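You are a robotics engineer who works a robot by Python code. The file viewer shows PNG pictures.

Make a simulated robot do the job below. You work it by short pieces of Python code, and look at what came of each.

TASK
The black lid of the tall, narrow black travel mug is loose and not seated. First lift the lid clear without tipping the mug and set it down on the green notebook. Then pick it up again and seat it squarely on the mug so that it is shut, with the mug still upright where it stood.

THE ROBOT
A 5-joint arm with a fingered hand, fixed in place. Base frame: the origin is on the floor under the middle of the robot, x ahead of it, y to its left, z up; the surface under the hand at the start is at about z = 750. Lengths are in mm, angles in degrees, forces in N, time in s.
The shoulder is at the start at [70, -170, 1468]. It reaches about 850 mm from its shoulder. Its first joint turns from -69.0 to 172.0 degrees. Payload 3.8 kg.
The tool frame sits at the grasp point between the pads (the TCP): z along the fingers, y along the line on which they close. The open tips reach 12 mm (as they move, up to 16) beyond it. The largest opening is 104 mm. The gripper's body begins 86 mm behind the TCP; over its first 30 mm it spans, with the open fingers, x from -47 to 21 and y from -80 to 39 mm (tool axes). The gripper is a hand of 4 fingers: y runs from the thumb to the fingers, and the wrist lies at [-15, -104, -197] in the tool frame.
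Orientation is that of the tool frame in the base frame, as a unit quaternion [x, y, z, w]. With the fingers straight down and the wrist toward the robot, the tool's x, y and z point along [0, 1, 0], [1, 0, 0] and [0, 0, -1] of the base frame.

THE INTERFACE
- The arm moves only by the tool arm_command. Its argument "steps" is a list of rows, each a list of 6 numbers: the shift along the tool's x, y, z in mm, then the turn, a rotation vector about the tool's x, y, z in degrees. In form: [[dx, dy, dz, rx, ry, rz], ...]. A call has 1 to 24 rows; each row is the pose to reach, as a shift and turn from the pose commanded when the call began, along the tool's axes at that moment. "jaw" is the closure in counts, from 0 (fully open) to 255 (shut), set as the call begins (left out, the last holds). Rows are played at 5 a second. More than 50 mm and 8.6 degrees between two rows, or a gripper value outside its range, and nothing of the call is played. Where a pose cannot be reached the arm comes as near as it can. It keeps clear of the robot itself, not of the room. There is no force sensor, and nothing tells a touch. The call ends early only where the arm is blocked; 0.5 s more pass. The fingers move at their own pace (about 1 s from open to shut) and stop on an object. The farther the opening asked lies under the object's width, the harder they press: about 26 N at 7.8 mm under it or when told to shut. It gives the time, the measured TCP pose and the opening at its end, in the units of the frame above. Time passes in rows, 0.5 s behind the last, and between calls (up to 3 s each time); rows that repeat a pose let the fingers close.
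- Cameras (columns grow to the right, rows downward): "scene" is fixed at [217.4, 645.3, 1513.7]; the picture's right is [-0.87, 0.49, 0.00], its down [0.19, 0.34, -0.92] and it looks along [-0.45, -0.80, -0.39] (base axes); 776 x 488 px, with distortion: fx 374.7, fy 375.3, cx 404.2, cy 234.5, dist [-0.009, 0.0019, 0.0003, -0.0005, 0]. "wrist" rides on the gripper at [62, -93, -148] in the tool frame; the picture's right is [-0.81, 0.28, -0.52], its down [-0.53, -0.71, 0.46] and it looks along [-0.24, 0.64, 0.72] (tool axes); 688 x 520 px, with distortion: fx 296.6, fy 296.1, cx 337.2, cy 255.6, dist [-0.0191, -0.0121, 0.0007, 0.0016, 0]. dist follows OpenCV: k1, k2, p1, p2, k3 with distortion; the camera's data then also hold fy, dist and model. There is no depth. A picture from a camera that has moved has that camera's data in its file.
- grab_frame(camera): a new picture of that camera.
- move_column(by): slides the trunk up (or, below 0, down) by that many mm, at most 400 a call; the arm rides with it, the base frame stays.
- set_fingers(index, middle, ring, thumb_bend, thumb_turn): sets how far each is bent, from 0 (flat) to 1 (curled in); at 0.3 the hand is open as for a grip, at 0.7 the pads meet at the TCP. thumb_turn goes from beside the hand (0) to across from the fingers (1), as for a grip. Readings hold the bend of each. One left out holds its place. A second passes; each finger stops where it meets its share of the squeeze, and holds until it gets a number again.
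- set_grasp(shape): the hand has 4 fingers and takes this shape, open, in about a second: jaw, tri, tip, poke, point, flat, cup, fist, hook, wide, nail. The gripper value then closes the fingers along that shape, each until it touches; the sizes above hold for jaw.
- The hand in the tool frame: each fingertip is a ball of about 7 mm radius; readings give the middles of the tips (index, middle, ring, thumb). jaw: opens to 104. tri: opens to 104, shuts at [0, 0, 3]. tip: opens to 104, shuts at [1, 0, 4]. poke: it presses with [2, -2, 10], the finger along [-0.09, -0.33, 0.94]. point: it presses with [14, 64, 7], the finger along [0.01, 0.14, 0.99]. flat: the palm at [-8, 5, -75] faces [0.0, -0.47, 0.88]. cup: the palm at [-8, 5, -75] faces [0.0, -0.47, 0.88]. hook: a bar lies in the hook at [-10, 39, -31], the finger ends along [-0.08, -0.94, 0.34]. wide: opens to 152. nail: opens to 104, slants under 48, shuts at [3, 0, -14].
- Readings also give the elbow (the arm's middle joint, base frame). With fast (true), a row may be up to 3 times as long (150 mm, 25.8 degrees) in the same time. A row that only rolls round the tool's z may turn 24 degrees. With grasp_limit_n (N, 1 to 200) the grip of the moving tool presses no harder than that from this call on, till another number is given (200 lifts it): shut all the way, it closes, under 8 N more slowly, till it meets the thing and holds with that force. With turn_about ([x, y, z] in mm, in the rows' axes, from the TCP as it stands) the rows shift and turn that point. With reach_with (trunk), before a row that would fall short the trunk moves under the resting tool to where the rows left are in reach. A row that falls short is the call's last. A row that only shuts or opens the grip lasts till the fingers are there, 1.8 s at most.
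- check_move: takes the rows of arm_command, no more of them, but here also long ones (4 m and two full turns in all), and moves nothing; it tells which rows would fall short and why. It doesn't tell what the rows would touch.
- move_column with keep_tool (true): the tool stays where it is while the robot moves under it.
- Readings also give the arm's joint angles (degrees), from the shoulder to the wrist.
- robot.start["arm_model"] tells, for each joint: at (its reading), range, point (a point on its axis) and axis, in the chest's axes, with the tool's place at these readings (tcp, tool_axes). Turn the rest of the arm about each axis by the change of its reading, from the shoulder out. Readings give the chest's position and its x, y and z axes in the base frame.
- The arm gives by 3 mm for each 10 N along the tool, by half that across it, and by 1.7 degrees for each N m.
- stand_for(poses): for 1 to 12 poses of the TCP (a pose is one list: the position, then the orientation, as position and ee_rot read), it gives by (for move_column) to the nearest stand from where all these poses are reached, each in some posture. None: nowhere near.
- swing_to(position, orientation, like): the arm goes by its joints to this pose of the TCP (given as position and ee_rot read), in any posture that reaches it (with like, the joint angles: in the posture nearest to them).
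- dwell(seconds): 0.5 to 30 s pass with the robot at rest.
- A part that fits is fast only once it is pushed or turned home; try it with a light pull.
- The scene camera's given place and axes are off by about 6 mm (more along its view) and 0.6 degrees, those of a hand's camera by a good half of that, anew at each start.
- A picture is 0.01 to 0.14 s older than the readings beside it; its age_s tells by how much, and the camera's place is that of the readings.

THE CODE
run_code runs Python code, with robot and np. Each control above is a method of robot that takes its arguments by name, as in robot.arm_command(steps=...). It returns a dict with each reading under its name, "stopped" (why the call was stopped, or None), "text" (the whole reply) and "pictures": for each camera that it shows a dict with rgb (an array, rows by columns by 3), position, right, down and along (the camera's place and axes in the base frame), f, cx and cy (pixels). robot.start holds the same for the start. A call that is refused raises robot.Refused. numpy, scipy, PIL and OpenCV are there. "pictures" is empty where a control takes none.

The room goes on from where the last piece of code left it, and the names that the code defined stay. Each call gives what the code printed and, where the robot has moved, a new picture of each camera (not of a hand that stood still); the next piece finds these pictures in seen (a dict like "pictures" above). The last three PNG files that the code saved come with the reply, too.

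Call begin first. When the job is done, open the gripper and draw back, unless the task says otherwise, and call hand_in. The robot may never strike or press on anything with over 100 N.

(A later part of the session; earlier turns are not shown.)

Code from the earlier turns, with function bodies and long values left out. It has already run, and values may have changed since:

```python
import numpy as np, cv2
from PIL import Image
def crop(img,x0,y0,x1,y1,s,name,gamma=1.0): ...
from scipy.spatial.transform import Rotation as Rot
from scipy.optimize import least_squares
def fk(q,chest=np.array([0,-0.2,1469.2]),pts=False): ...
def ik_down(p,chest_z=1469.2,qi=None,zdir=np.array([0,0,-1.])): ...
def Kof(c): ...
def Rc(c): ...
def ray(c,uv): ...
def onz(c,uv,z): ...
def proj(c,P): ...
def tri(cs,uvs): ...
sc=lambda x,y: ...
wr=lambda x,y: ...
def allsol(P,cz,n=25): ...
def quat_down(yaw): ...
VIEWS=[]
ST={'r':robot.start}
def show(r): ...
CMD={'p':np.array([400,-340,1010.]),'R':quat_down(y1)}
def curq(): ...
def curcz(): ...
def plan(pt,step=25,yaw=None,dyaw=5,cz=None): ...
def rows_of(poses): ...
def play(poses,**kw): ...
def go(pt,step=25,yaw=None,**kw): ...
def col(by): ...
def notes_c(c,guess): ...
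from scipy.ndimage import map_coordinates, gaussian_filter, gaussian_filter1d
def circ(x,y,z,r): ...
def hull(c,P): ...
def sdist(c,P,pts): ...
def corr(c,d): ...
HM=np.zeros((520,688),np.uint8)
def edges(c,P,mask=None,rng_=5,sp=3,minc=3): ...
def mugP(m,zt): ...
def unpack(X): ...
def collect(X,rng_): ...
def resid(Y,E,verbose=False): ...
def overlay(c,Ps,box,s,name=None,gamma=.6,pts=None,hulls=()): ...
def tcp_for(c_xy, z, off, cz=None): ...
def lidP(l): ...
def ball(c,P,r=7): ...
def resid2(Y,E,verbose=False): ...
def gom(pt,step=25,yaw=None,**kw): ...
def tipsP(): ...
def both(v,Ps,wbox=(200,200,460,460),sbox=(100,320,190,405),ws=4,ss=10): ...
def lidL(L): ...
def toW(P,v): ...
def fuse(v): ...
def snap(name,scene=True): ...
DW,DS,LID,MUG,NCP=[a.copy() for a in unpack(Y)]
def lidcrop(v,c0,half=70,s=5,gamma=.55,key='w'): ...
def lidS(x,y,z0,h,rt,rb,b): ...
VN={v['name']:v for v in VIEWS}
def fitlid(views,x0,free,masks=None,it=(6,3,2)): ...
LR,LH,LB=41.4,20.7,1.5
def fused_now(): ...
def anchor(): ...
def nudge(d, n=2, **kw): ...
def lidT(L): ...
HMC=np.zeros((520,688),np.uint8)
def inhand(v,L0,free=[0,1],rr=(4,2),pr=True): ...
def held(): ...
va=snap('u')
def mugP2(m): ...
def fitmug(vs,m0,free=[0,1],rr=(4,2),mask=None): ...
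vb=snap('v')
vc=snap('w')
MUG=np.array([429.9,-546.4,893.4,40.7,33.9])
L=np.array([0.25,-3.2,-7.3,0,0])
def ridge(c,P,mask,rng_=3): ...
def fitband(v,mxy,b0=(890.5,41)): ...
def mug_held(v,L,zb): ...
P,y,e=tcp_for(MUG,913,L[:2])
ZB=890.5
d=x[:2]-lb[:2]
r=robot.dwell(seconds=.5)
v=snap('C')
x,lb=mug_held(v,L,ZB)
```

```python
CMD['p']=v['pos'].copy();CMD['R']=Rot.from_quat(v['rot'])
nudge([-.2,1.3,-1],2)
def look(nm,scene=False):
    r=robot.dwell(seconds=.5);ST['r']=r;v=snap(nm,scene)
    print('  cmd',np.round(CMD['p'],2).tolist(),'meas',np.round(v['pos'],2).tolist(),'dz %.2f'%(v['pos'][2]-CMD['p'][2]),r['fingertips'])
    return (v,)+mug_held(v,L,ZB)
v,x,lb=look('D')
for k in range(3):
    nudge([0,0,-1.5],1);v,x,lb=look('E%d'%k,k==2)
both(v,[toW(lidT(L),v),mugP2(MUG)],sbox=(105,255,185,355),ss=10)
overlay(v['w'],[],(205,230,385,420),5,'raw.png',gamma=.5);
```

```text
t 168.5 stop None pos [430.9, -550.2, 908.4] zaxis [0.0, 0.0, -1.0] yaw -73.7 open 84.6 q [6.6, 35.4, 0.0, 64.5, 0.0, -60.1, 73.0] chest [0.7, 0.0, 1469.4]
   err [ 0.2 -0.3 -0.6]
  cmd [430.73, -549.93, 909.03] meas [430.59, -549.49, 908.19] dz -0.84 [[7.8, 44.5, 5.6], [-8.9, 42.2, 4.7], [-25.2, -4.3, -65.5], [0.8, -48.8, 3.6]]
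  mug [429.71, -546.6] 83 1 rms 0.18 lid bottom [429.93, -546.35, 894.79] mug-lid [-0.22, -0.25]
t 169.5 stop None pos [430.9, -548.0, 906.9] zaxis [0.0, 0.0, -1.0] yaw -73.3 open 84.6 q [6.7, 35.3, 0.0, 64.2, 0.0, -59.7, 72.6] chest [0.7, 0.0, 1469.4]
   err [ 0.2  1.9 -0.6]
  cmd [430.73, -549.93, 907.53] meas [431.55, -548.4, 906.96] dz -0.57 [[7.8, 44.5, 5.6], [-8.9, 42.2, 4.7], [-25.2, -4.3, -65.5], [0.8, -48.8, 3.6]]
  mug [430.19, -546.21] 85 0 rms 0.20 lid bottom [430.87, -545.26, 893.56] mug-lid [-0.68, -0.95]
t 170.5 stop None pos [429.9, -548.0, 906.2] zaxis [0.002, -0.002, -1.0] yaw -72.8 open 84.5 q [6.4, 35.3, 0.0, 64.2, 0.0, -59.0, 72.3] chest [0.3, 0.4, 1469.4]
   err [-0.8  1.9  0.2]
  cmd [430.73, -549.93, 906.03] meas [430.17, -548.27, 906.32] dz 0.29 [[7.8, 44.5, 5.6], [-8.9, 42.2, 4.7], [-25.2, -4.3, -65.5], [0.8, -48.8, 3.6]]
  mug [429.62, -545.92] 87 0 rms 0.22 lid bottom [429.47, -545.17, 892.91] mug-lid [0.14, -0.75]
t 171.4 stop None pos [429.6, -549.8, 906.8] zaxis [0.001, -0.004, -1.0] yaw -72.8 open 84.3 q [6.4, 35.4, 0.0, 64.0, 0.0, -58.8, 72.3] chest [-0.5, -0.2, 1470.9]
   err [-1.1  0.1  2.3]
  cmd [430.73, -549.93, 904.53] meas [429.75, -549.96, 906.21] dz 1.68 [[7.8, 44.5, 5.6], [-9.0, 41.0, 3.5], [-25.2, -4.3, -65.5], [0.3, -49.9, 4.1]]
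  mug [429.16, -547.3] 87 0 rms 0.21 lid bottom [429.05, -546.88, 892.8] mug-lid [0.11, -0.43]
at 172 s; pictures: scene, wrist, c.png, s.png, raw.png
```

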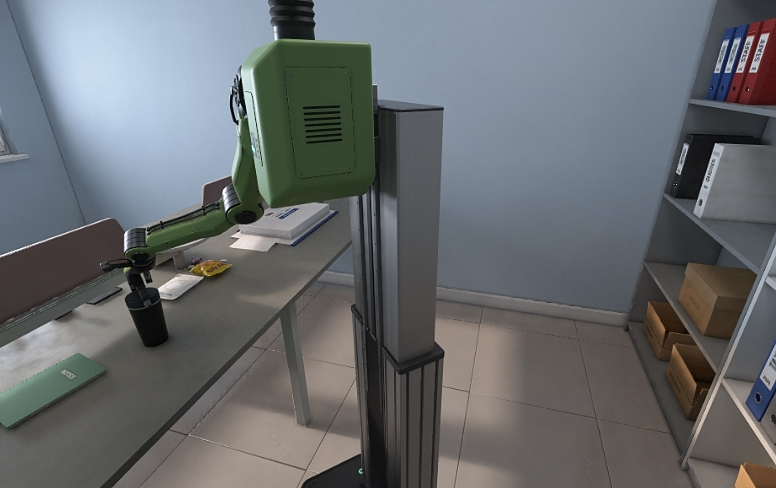

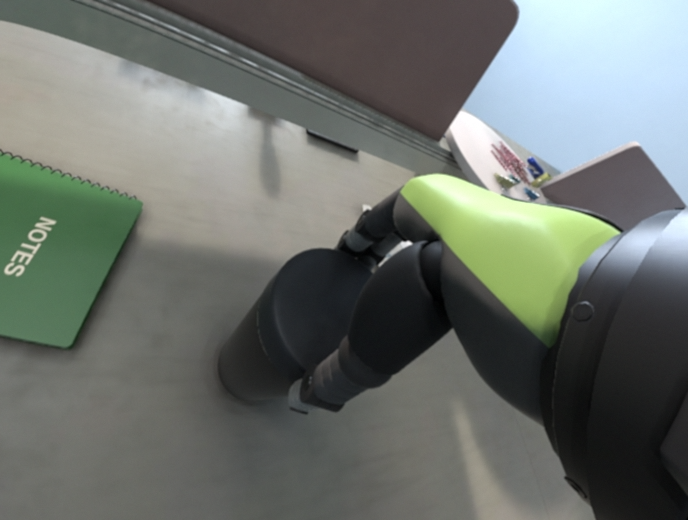

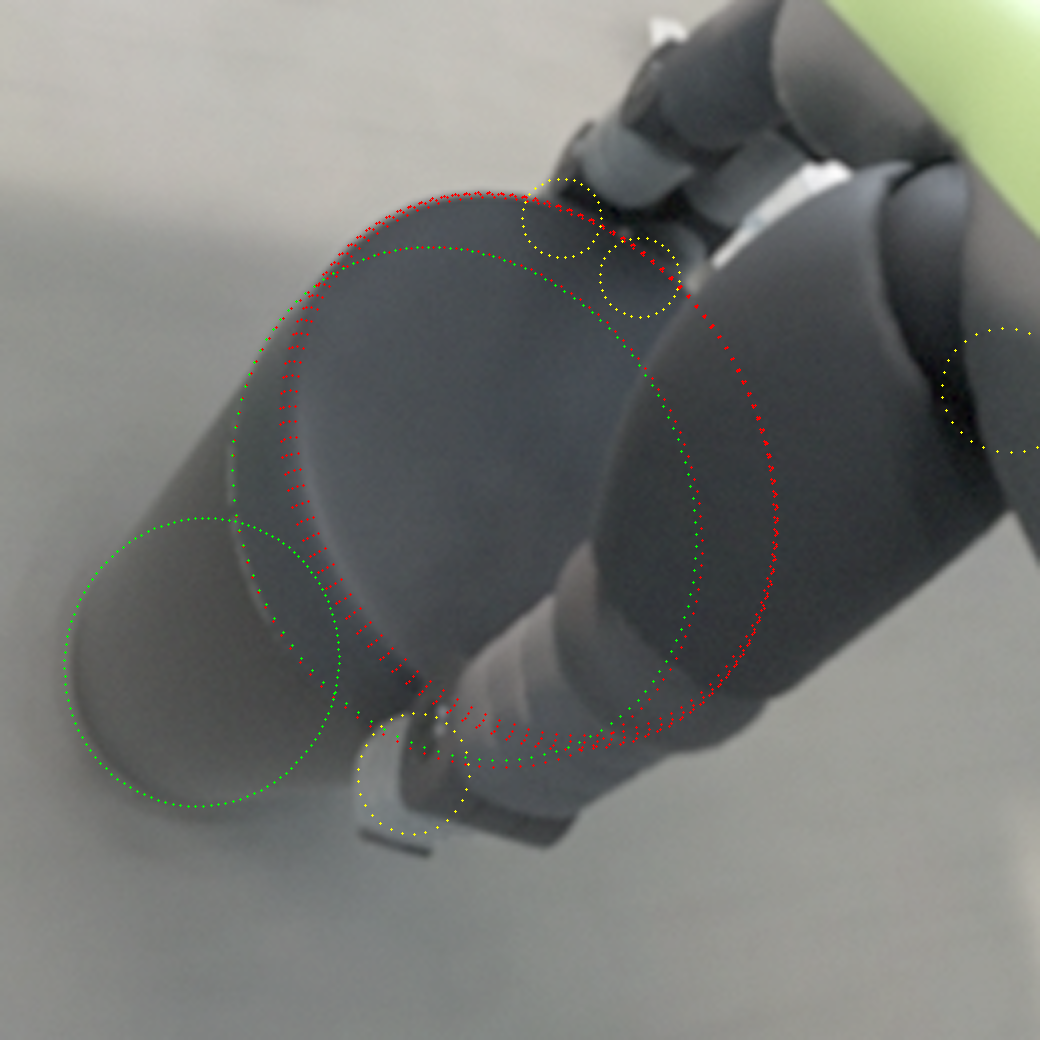

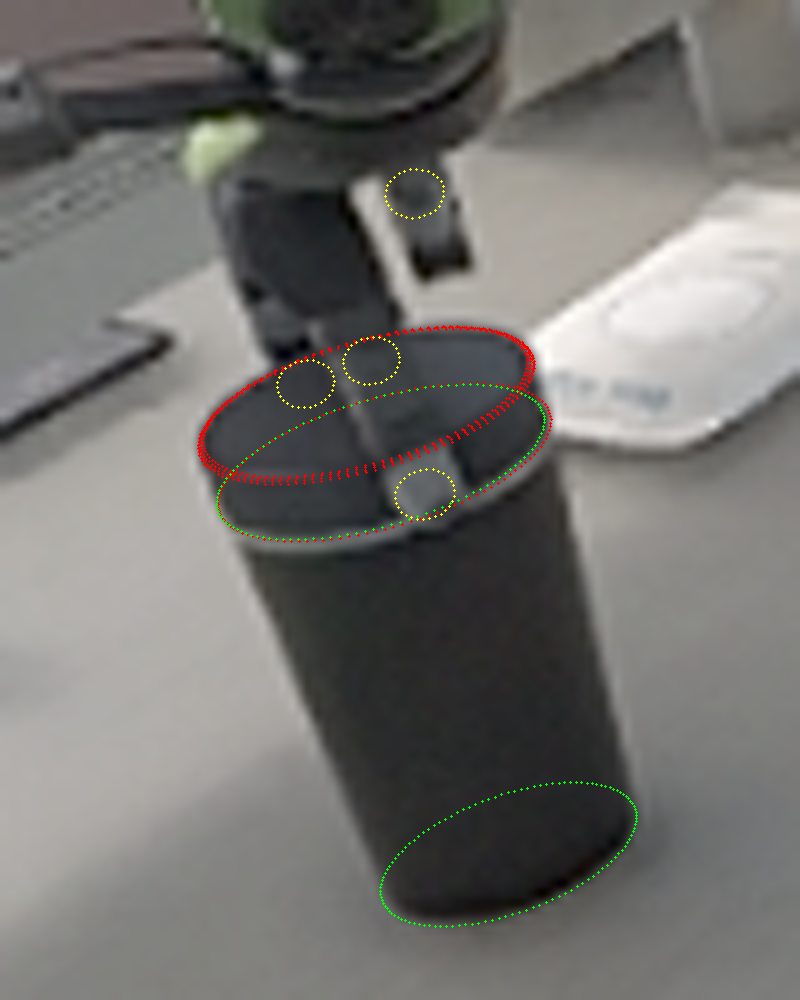

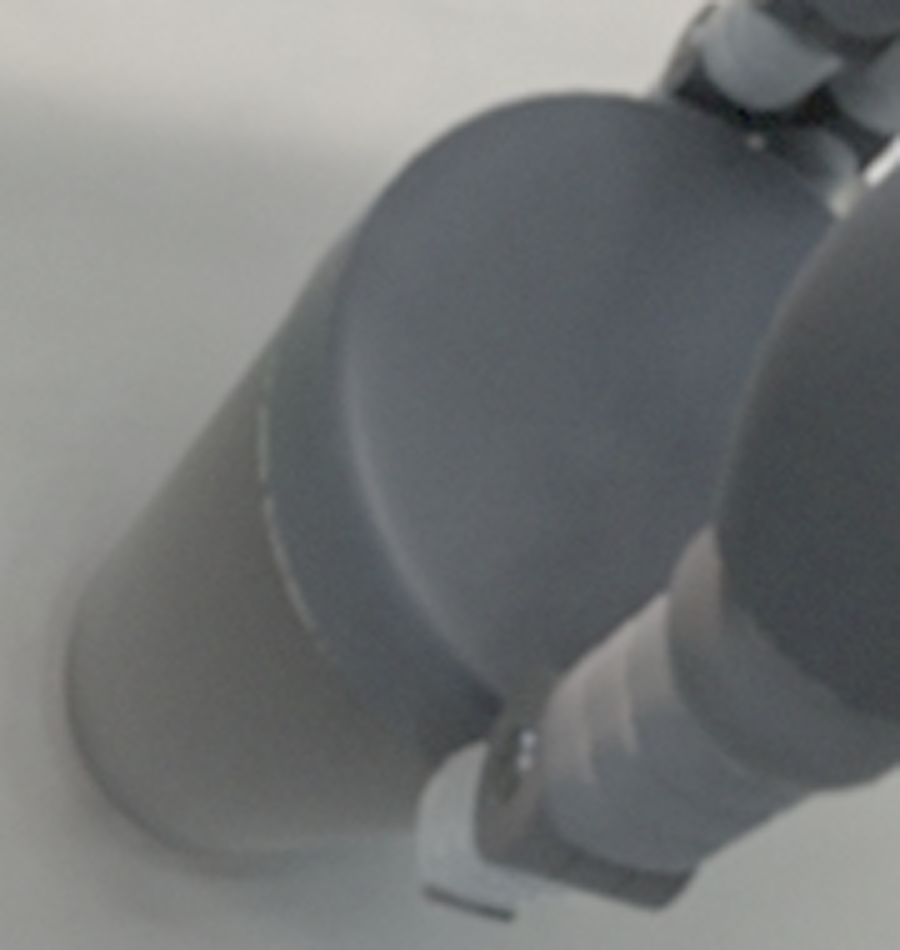

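```python
for k in range(2):
    nudge([0,0,-1.8],2);v,x,lb=look('F%d'%k,True)
both(v,[toW(lidT(L),v),mugP2(MUG)],sbox=(105,255,185,355),ss=10)
overlay(v['w'],[],(205,230,385,420),5,'raw.png',gamma=.5);
```

```text
t 172.5 stop None pos [429.9, -548.0, 905.7] zaxis [0.007, -0.003, -1.0] yaw -72.2 open 84.2 q [6.3, 35.3, 0.0, 63.8, 0.0, -58.1, 72.1] chest [-1.4, 0.9, 1470.6]
   err [-0.8  1.9  3. ]
  cmd [430.73, -549.93, 902.73] meas [429.75, -548.37, 905.49] dz 2.76 [[7.8, 44.5, 5.6], [-9.0, 41.0, 3.5], [-25.2, -4.3, -65.5], [-0.8, -49.8, 3.0]]
  mug [428.84, -545.91] 84 0 rms 0.21 lid bottom [429.09, -545.29, 892.08] mug-lid [-0.26, -0.62]
t 173.7 stop None pos [430.2, -547.9, 905.5] zaxis [-0.001, -0.004, -1.0] yaw -71.8 open 83.5 q [6.6, 35.3, 0.0, 63.5, 0.0, -58.0, 71.3] chest [-1.6, 1.3, 1470.5]
   err [-0.5  2.   4.6]
  cmd [430.73, -549.93, 900.93] meas [430.51, -548.87, 904.62] dz 3.69 [[7.9, 43.2, 5.7], [-9.0, 41.0, 3.5], [-25.2, -4.3, -65.5], [-0.8, -49.8, 3.0]]
  mug [429.42, -546.26] 84 0 rms 0.20 lid bottom [429.74, -545.82, 891.21] mug-lid [-0.32, -0.45]
at 174 s; pictures: scene, wrist, c.png, s.png, raw.png
```

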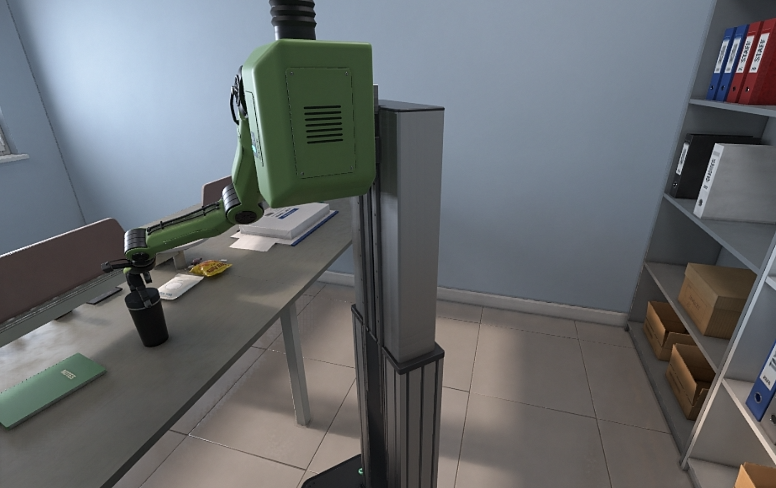

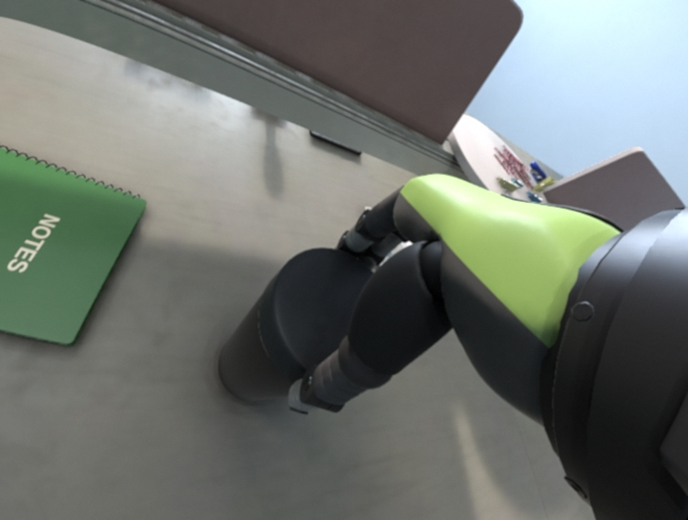

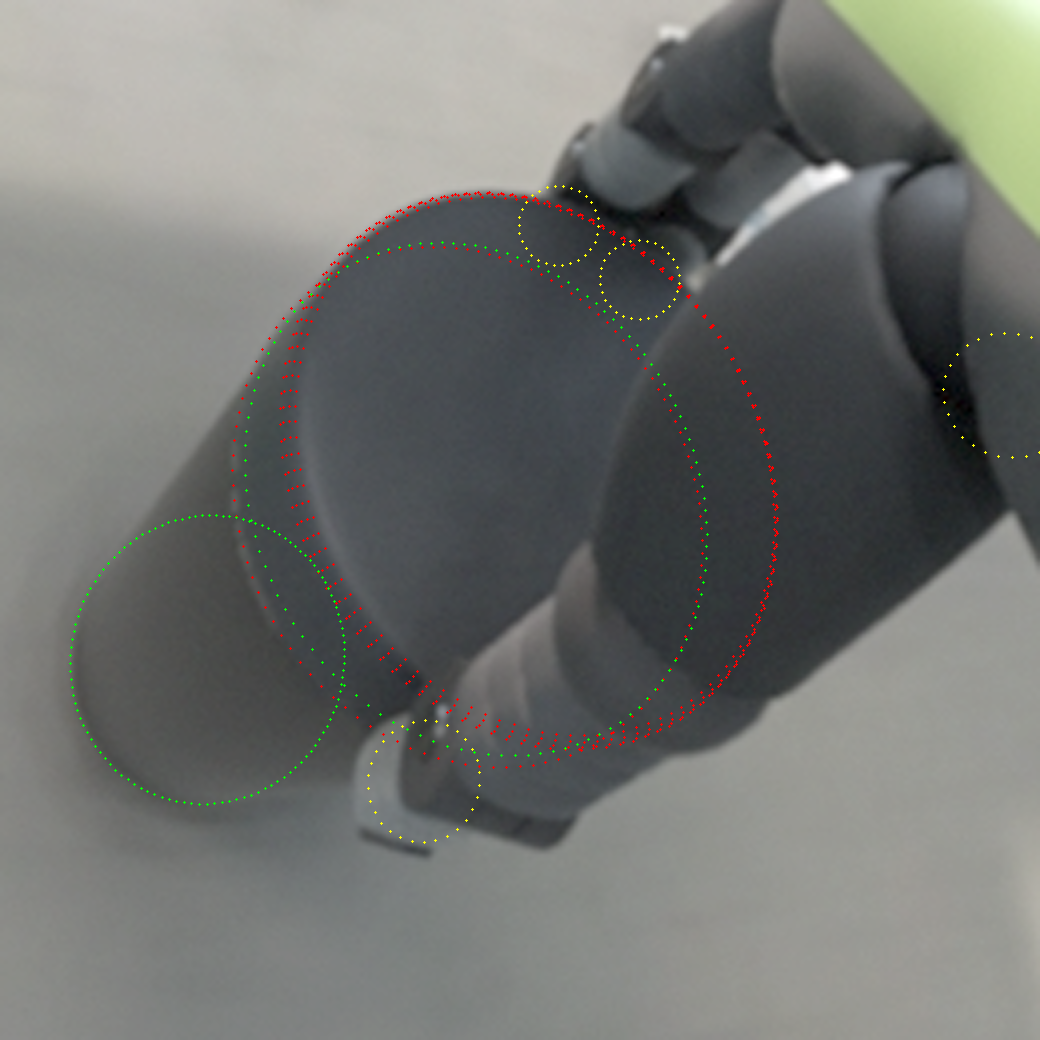

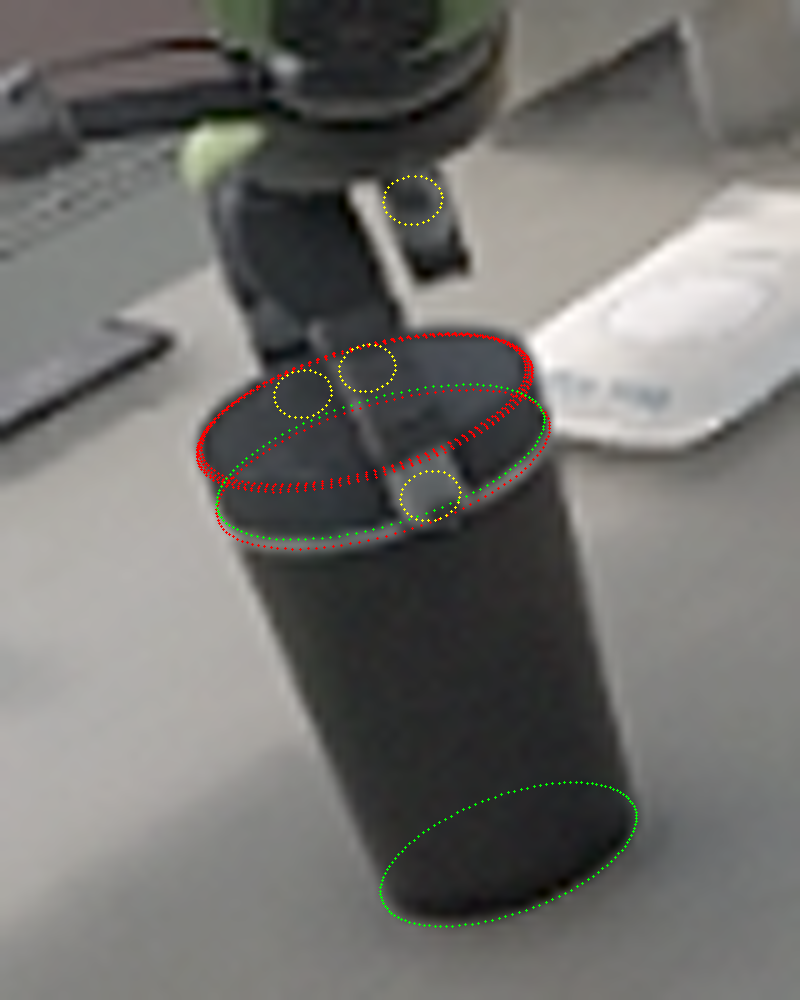

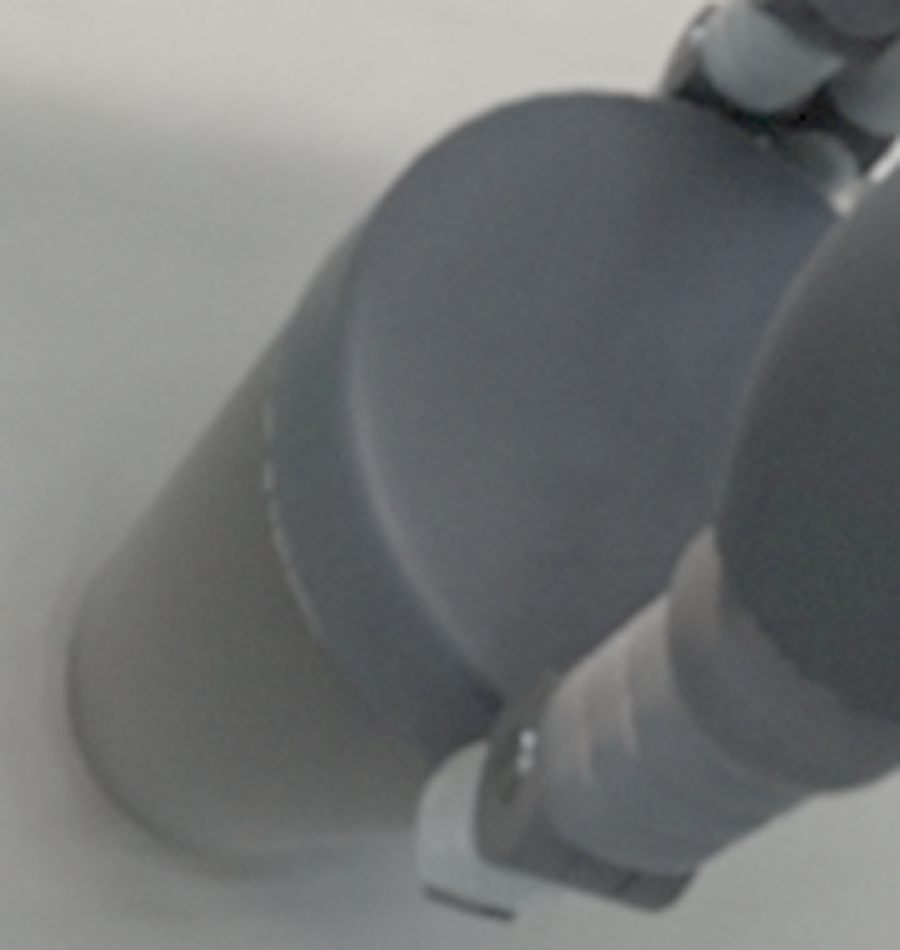

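```python
nudge([0,0,5.5],3);v,x,lb=look('G0',True)
nudge([0,0,4.5],3);v,x,lb=look('G1',True)
both(v,[toW(lidT(L),v),mugP2(MUG)],sbox=(105,255,185,355),ss=10)
overlay(v['w'],[],(205,230,385,420),5,'raw.png',gamma=.5);
```

```text
t 175.1 stop None pos [430.3, -549.0, 906.0] zaxis [0.0, 0.0, -1.0] yaw -72.8 open 83.6 q [6.5, 35.3, 0.0, 64.2, 0.0, -59.3, 72.3] chest [-0.3, -0.3, 1469.4]
   err [-0.4  0.9 -0.4]
  cmd [430.73, -549.93, 906.43] meas [430.51, -548.8, 906.2] dz -0.23 [[7.9, 43.2, 5.7], [-8.4, 41.3, 3.4], [-25.2, -4.3, -65.5], [0.1, -49.6, 4.4]]
  mug [429.47, -546.33] 86 0 rms 0.20 lid bottom [429.81, -545.67, 892.8] mug-lid [-0.34, -0.65]
t 176.7 stop None pos [429.0, -548.0, 910.1] zaxis [0.004, -0.001, -1.0] yaw -73.8 open 83.5 q [6.3, 35.5, 0.0, 65.2, 0.0, -60.6, 73.4] chest [-0.1, -0.6, 1469.5]
   err [-1.7  1.9 -0.8]
  cmd [430.73, -549.93, 910.93] meas [430.87, -547.58, 910.9] dz -0.03 [[7.9, 43.2, 5.7], [-8.3, 41.0, 5.0], [-25.2, -4.3, -65.5], [-1.5, -49.7, 3.5]]
  mug [429.71, -546.19] 86 0 rms 0.20 lid bottom [430.27, -544.45, 897.5] mug-lid [-0.56, -1.74]
at 177 s; pictures: scene, wrist, c.png, s.png, raw.png
```

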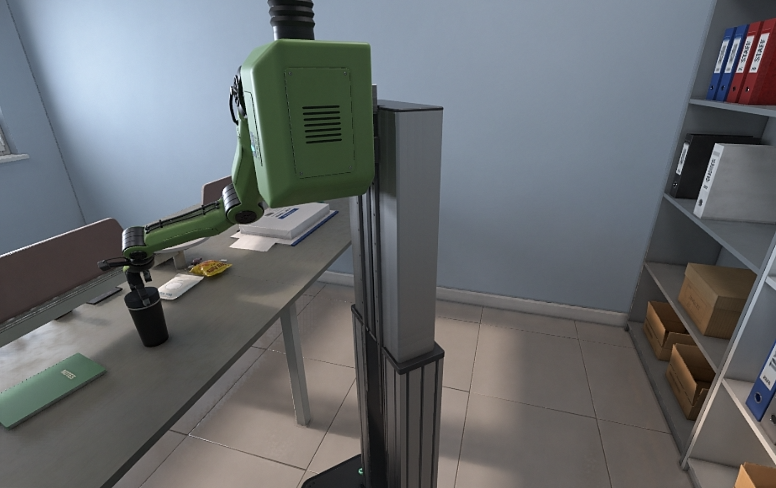

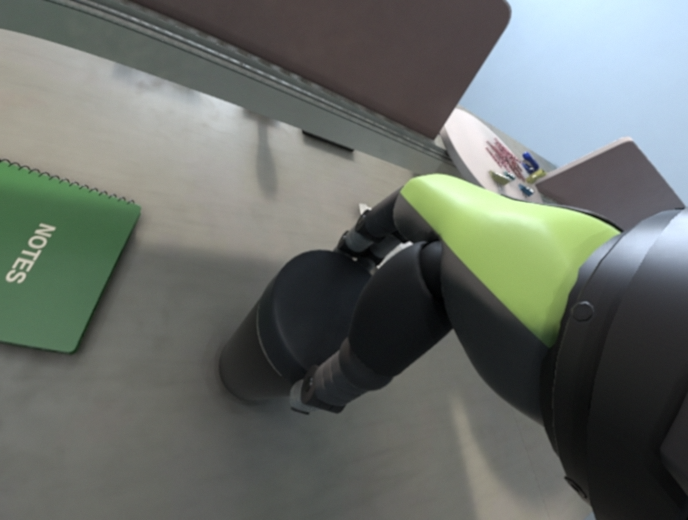

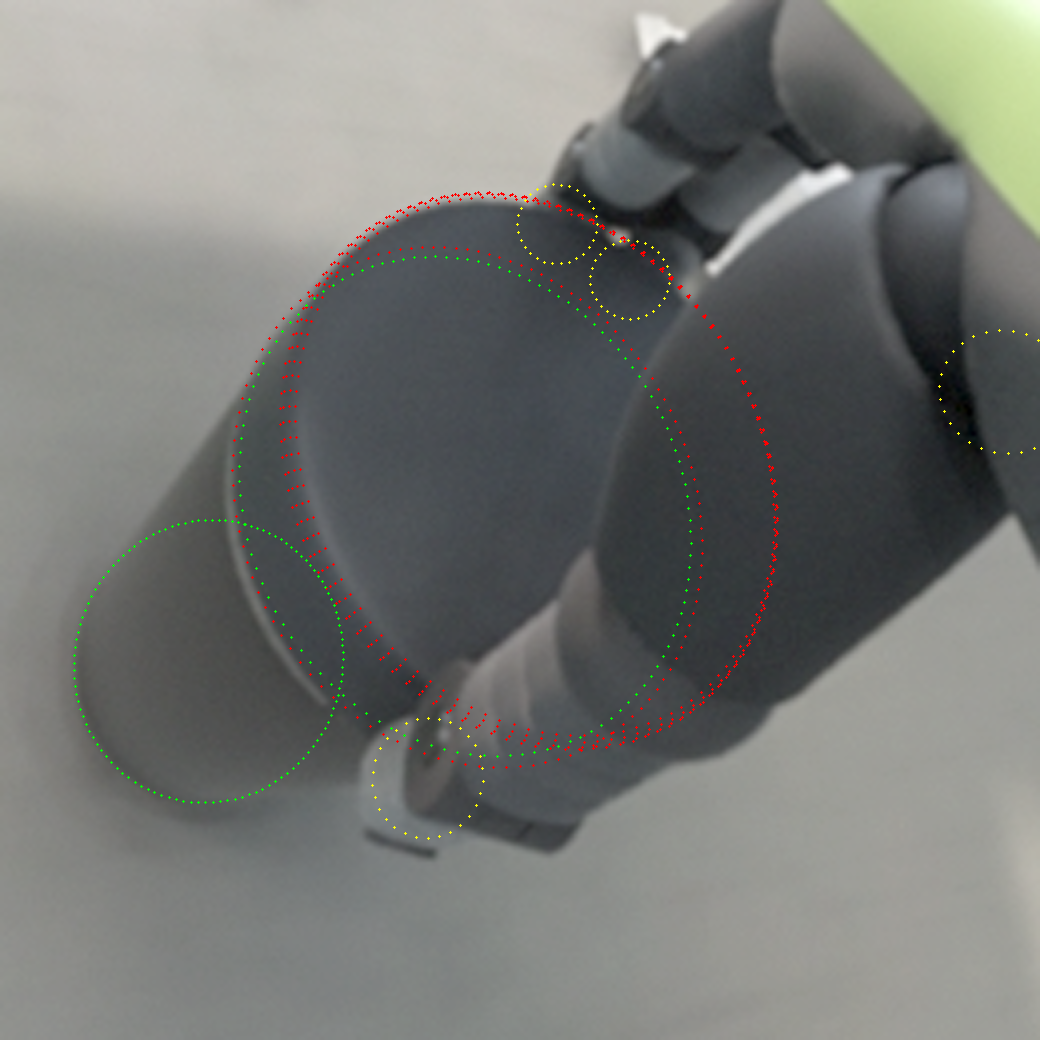

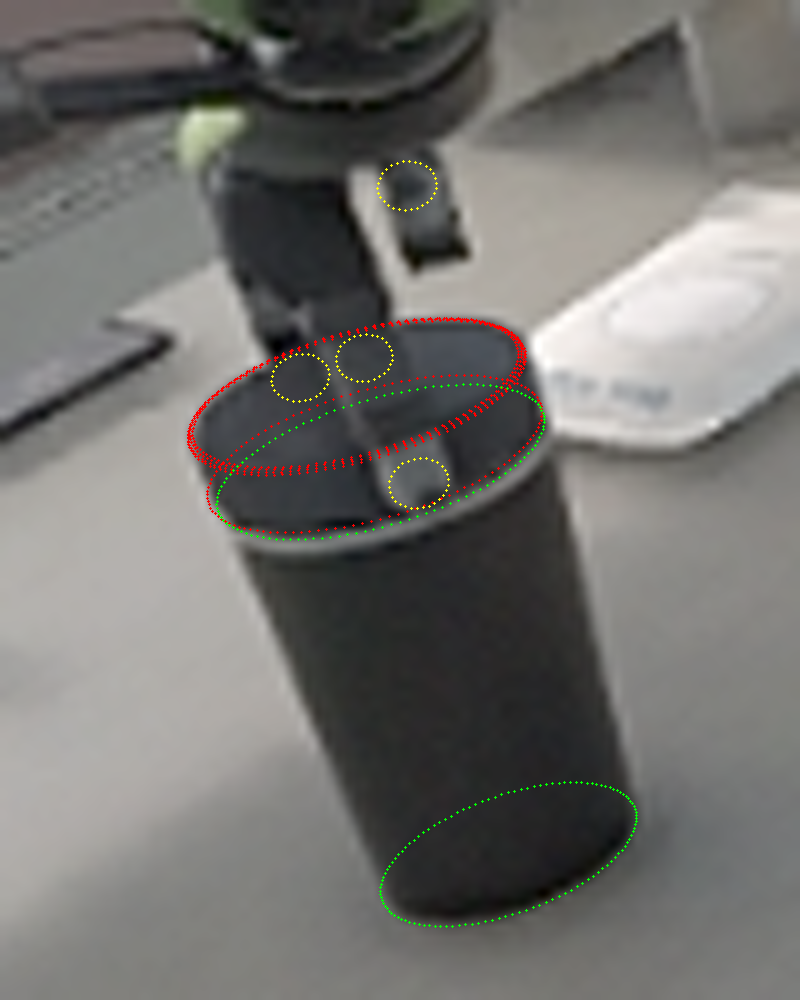

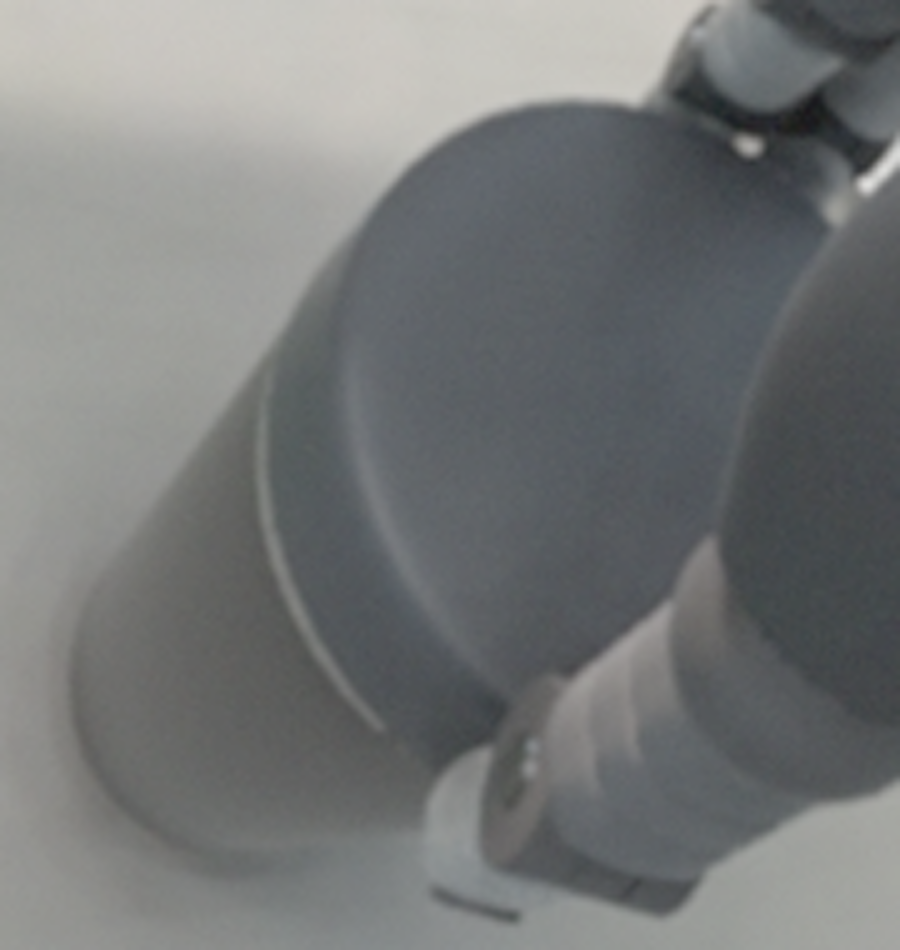

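```python
nudge([0,0,12],4);held()
nudge([70,0,0],12);held()
r=robot.dwell(seconds=1);show(r);v=snap('H')
L1=inhand(v,L);inhand(v,L,[0,1,2]);inhand(v,L,[0,1,3,4])
both(v,[toW(lidT(L1),v),mugP2(MUG)],sbox=(85,255,185,355),ss=10)
a=overlay(VN['r']['w'] if 'r' in VN else [q for q in VIEWS if q['name']=='r'][0]['w'],[],(245,225,395,420),5,gamma=.5);b=overlay(v['w'],[],(245,225,395,420),5,gamma=.5)
Image.fromarray(np.hstack([a,b])).save('cmp.png')
```

```text
t 178.5 stop None pos [431.3, -547.2, 922.0] zaxis [0.004, 0.0, -1.0] yaw -77.4 open 82.5 q [6.5, 36.0, 0.0, 67.6, 0.0, -65.2, 76.2] chest [-0.1, -0.6, 1469.5]
   err [ 0.6  2.7 -0.9]
   held w 91.8 [[7.9, 43.2, 5.7], [-8.3, 41.0, 5.0], [-25.2, -4.3, -65.5], [-1.5, -49.7, 3.5]]
t 181.4 stop None pos [500.9, -549.2, 923.7] zaxis [0.004, -0.001, -1.0] yaw -63.9 open 82.0 q [19.3, 32.7, 0.0, 51.8, 0.0, -52.4, 58.0] chest [-0.3, -0.6, 1469.5]
   err [0.2 0.7 0.8]
   held w 92.4 [[7.9, 43.2, 5.7], [-8.3, 41.0, 5.0], [-25.2, -4.3, -65.5], [0.0, -50.3, 2.3]]
t 182.4 stop None pos [500.8, -549.4, 923.7] zaxis [0.005, -0.003, -1.0] yaw -64.0 open 82.0 q [19.2, 32.8, 0.0, 51.8, 0.0, -52.4, 58.1] chest [-0.1, -0.6, 1469.5]
  inhand [0.03, -4.25, -7.3, 0.0, 0.0] rms 0.15 117
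  inhand [-0.0, -4.03, -6.87, 0.0, 0.0] rms 0.12 117
  inhand [0.04, -4.15, -7.3, 0.74, 0.04] rms 0.10 118
at 182 s; pictures: scene, wrist, c.png, s.png, cmp.png
```

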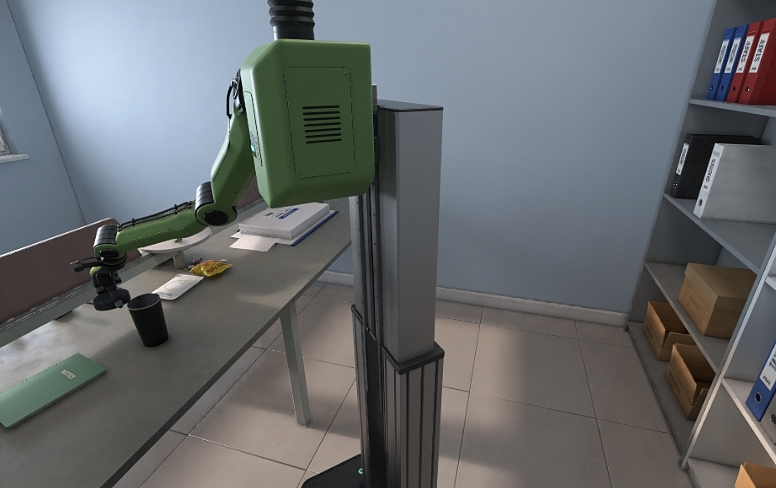

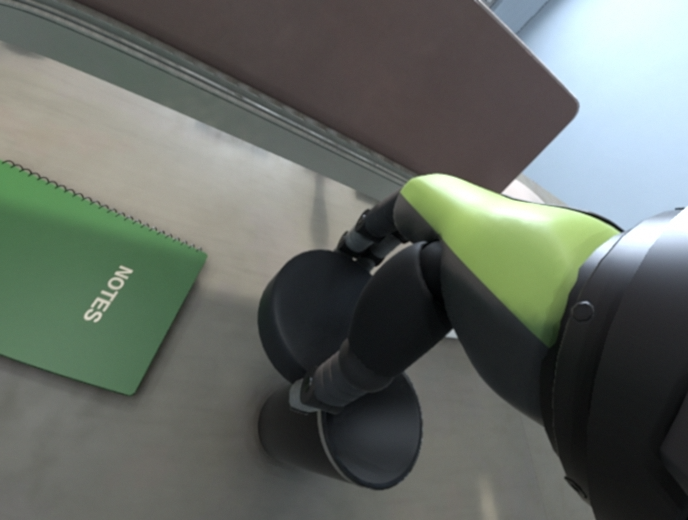

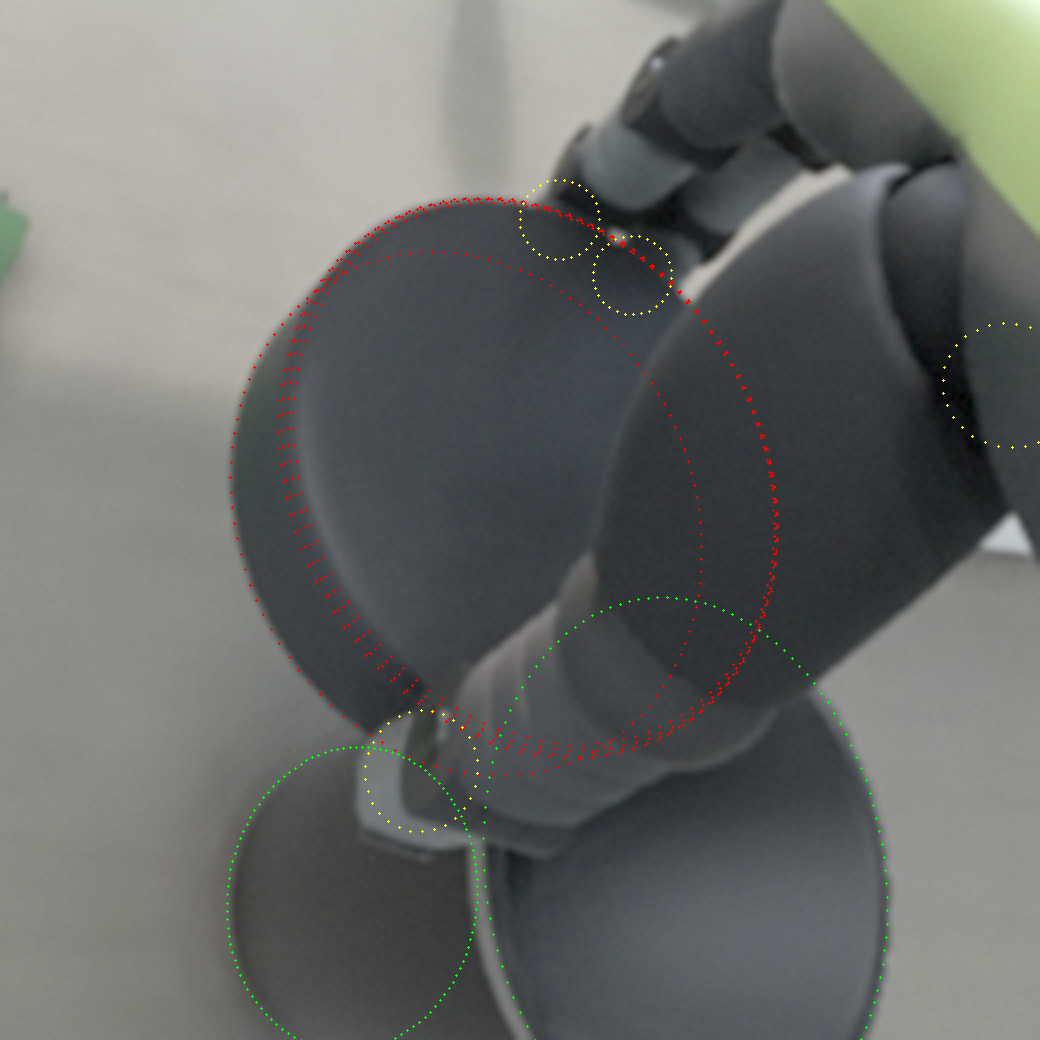

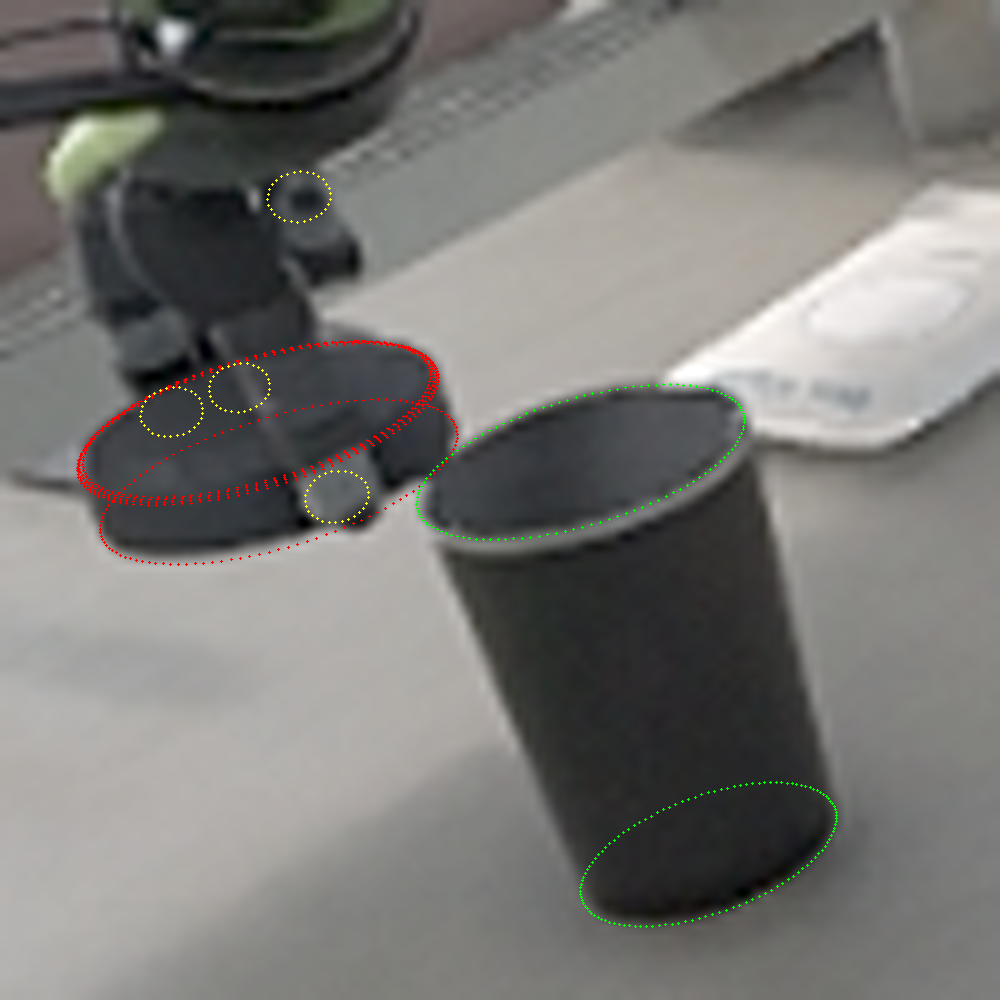

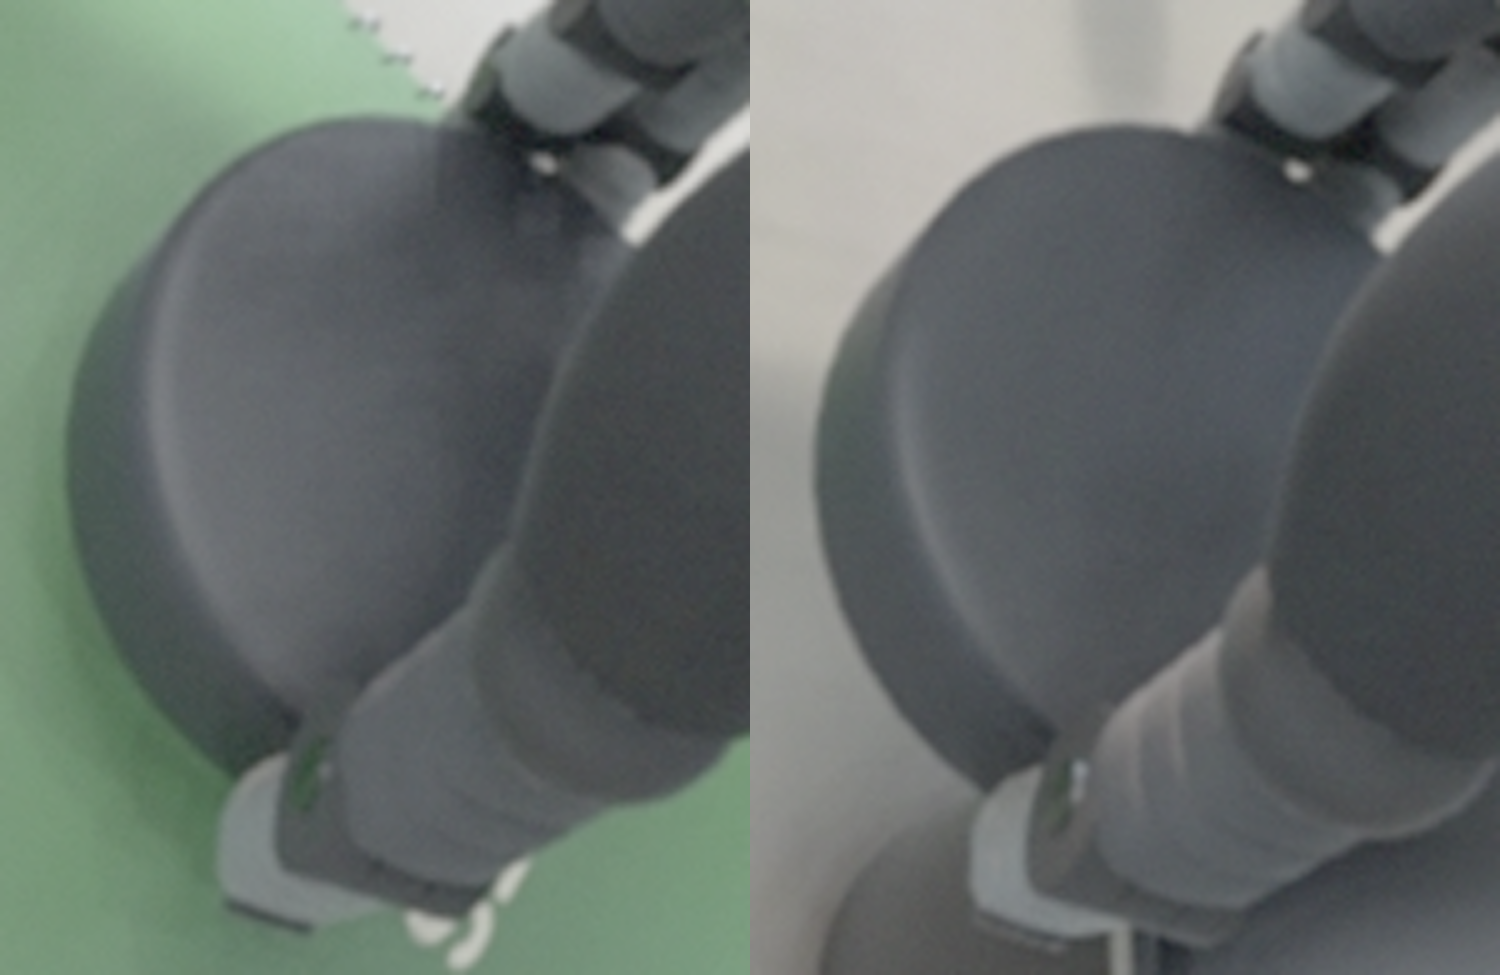

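```python
L=np.array([0.0,-4.2,-7.2,0,0])
P,y,e=tcp_for(MUG,920,L[:2]);gom(P,8);held()
P,y,e=tcp_for(MUG,911,L[:2]);gom(P,3);held()
v,x,lb=look('I0')
d=(x[:2]+MUG[:2])/2-lb[:2];CMD['p']=v['pos'].copy();CMD['R']=Rot.from_quat(v['rot'])
nudge([d[0],d[1],896-lb[2]],2);held()
v,x,lb=look('I1',True)
both(v,[toW(lidT(L),v),mugP2(MUG)],sbox=(105,255,185,355),ss=10)
overlay(v['w'],[],(205,230,385,420),5,'raw.png',gamma=.5);
```

```text
t 184.6 stop None pos [430.6, -548.9, 920.2] zaxis [0.002, -0.002, -1.0] yaw -76.8 open 82.0 q [6.8, 36.0, 0.0, 66.6, 0.0, -64.1, 75.4] chest [-0.4, -0.6, 1469.5]
   err [-0.2  1.6  0.2]
   held w 92.4 [[7.9, 43.2, 5.7], [-8.3, 41.0, 5.0], [-25.2, -4.3, -65.5], [0.0, -50.3, 2.3]]
t 186.3 stop None pos [430.1, -550.3, 911.8] zaxis [-0.006, 0.001, -1.0] yaw -74.9 open 82.0 q [7.4, 35.4, 0.0, 64.1, 0.0, -61.3, 73.5] chest [-0.1, -0.6, 1469.5]
   err [-0.9  0.2  0.8]
   held w 92.4 [[7.9, 43.2, 5.7], [-8.3, 41.0, 5.0], [-25.2, -4.3, -65.5], [0.0, -50.3, 2.3]]
  cmd [431.01, -550.45, 911.0] meas [431.38, -550.63, 910.88] dz -0.12 [[7.9, 43.2, 5.7], [-8.3, 41.0, 5.0], [-25.2, -4.3, -65.5], [0.0, -50.3, 2.3]]
  mug [429.54, -546.2] 90 19 rms 0.20 lid bottom [430.24, -546.55, 897.4] mug-lid [-0.7, 0.35]
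t 187.5 stop None pos [429.8, -550.5, 910.3] zaxis [-0.006, 0.001, -1.0] yaw -74.5 open 82.0 q [7.0, 35.5, 0.0, 64.2, 0.0, -60.9, 73.2] chest [-0.3, -0.6, 1469.5]
   err [-1.1 -0.1  0.8]
   held w 92.4 [[7.9, 43.2, 5.7], [-8.3, 41.0, 5.0], [-25.2, -4.3, -65.5], [0.0, -50.3, 2.3]]
  cmd [430.87, -550.39, 909.49] meas [429.11, -549.55, 909.58] dz 0.09 [[7.9, 43.2, 5.7], [-8.3, 41.0, 5.0], [-25.2, -4.3, -65.5], [0.0, -50.3, 2.3]]
  mug [428.69, -545.91] 93 19 rms 0.20 lid bottom [427.92, -545.47, 896.09] mug-lid [0.77, -0.44]
at 188 s; pictures: scene, wrist, c.png, s.png, raw.png
```

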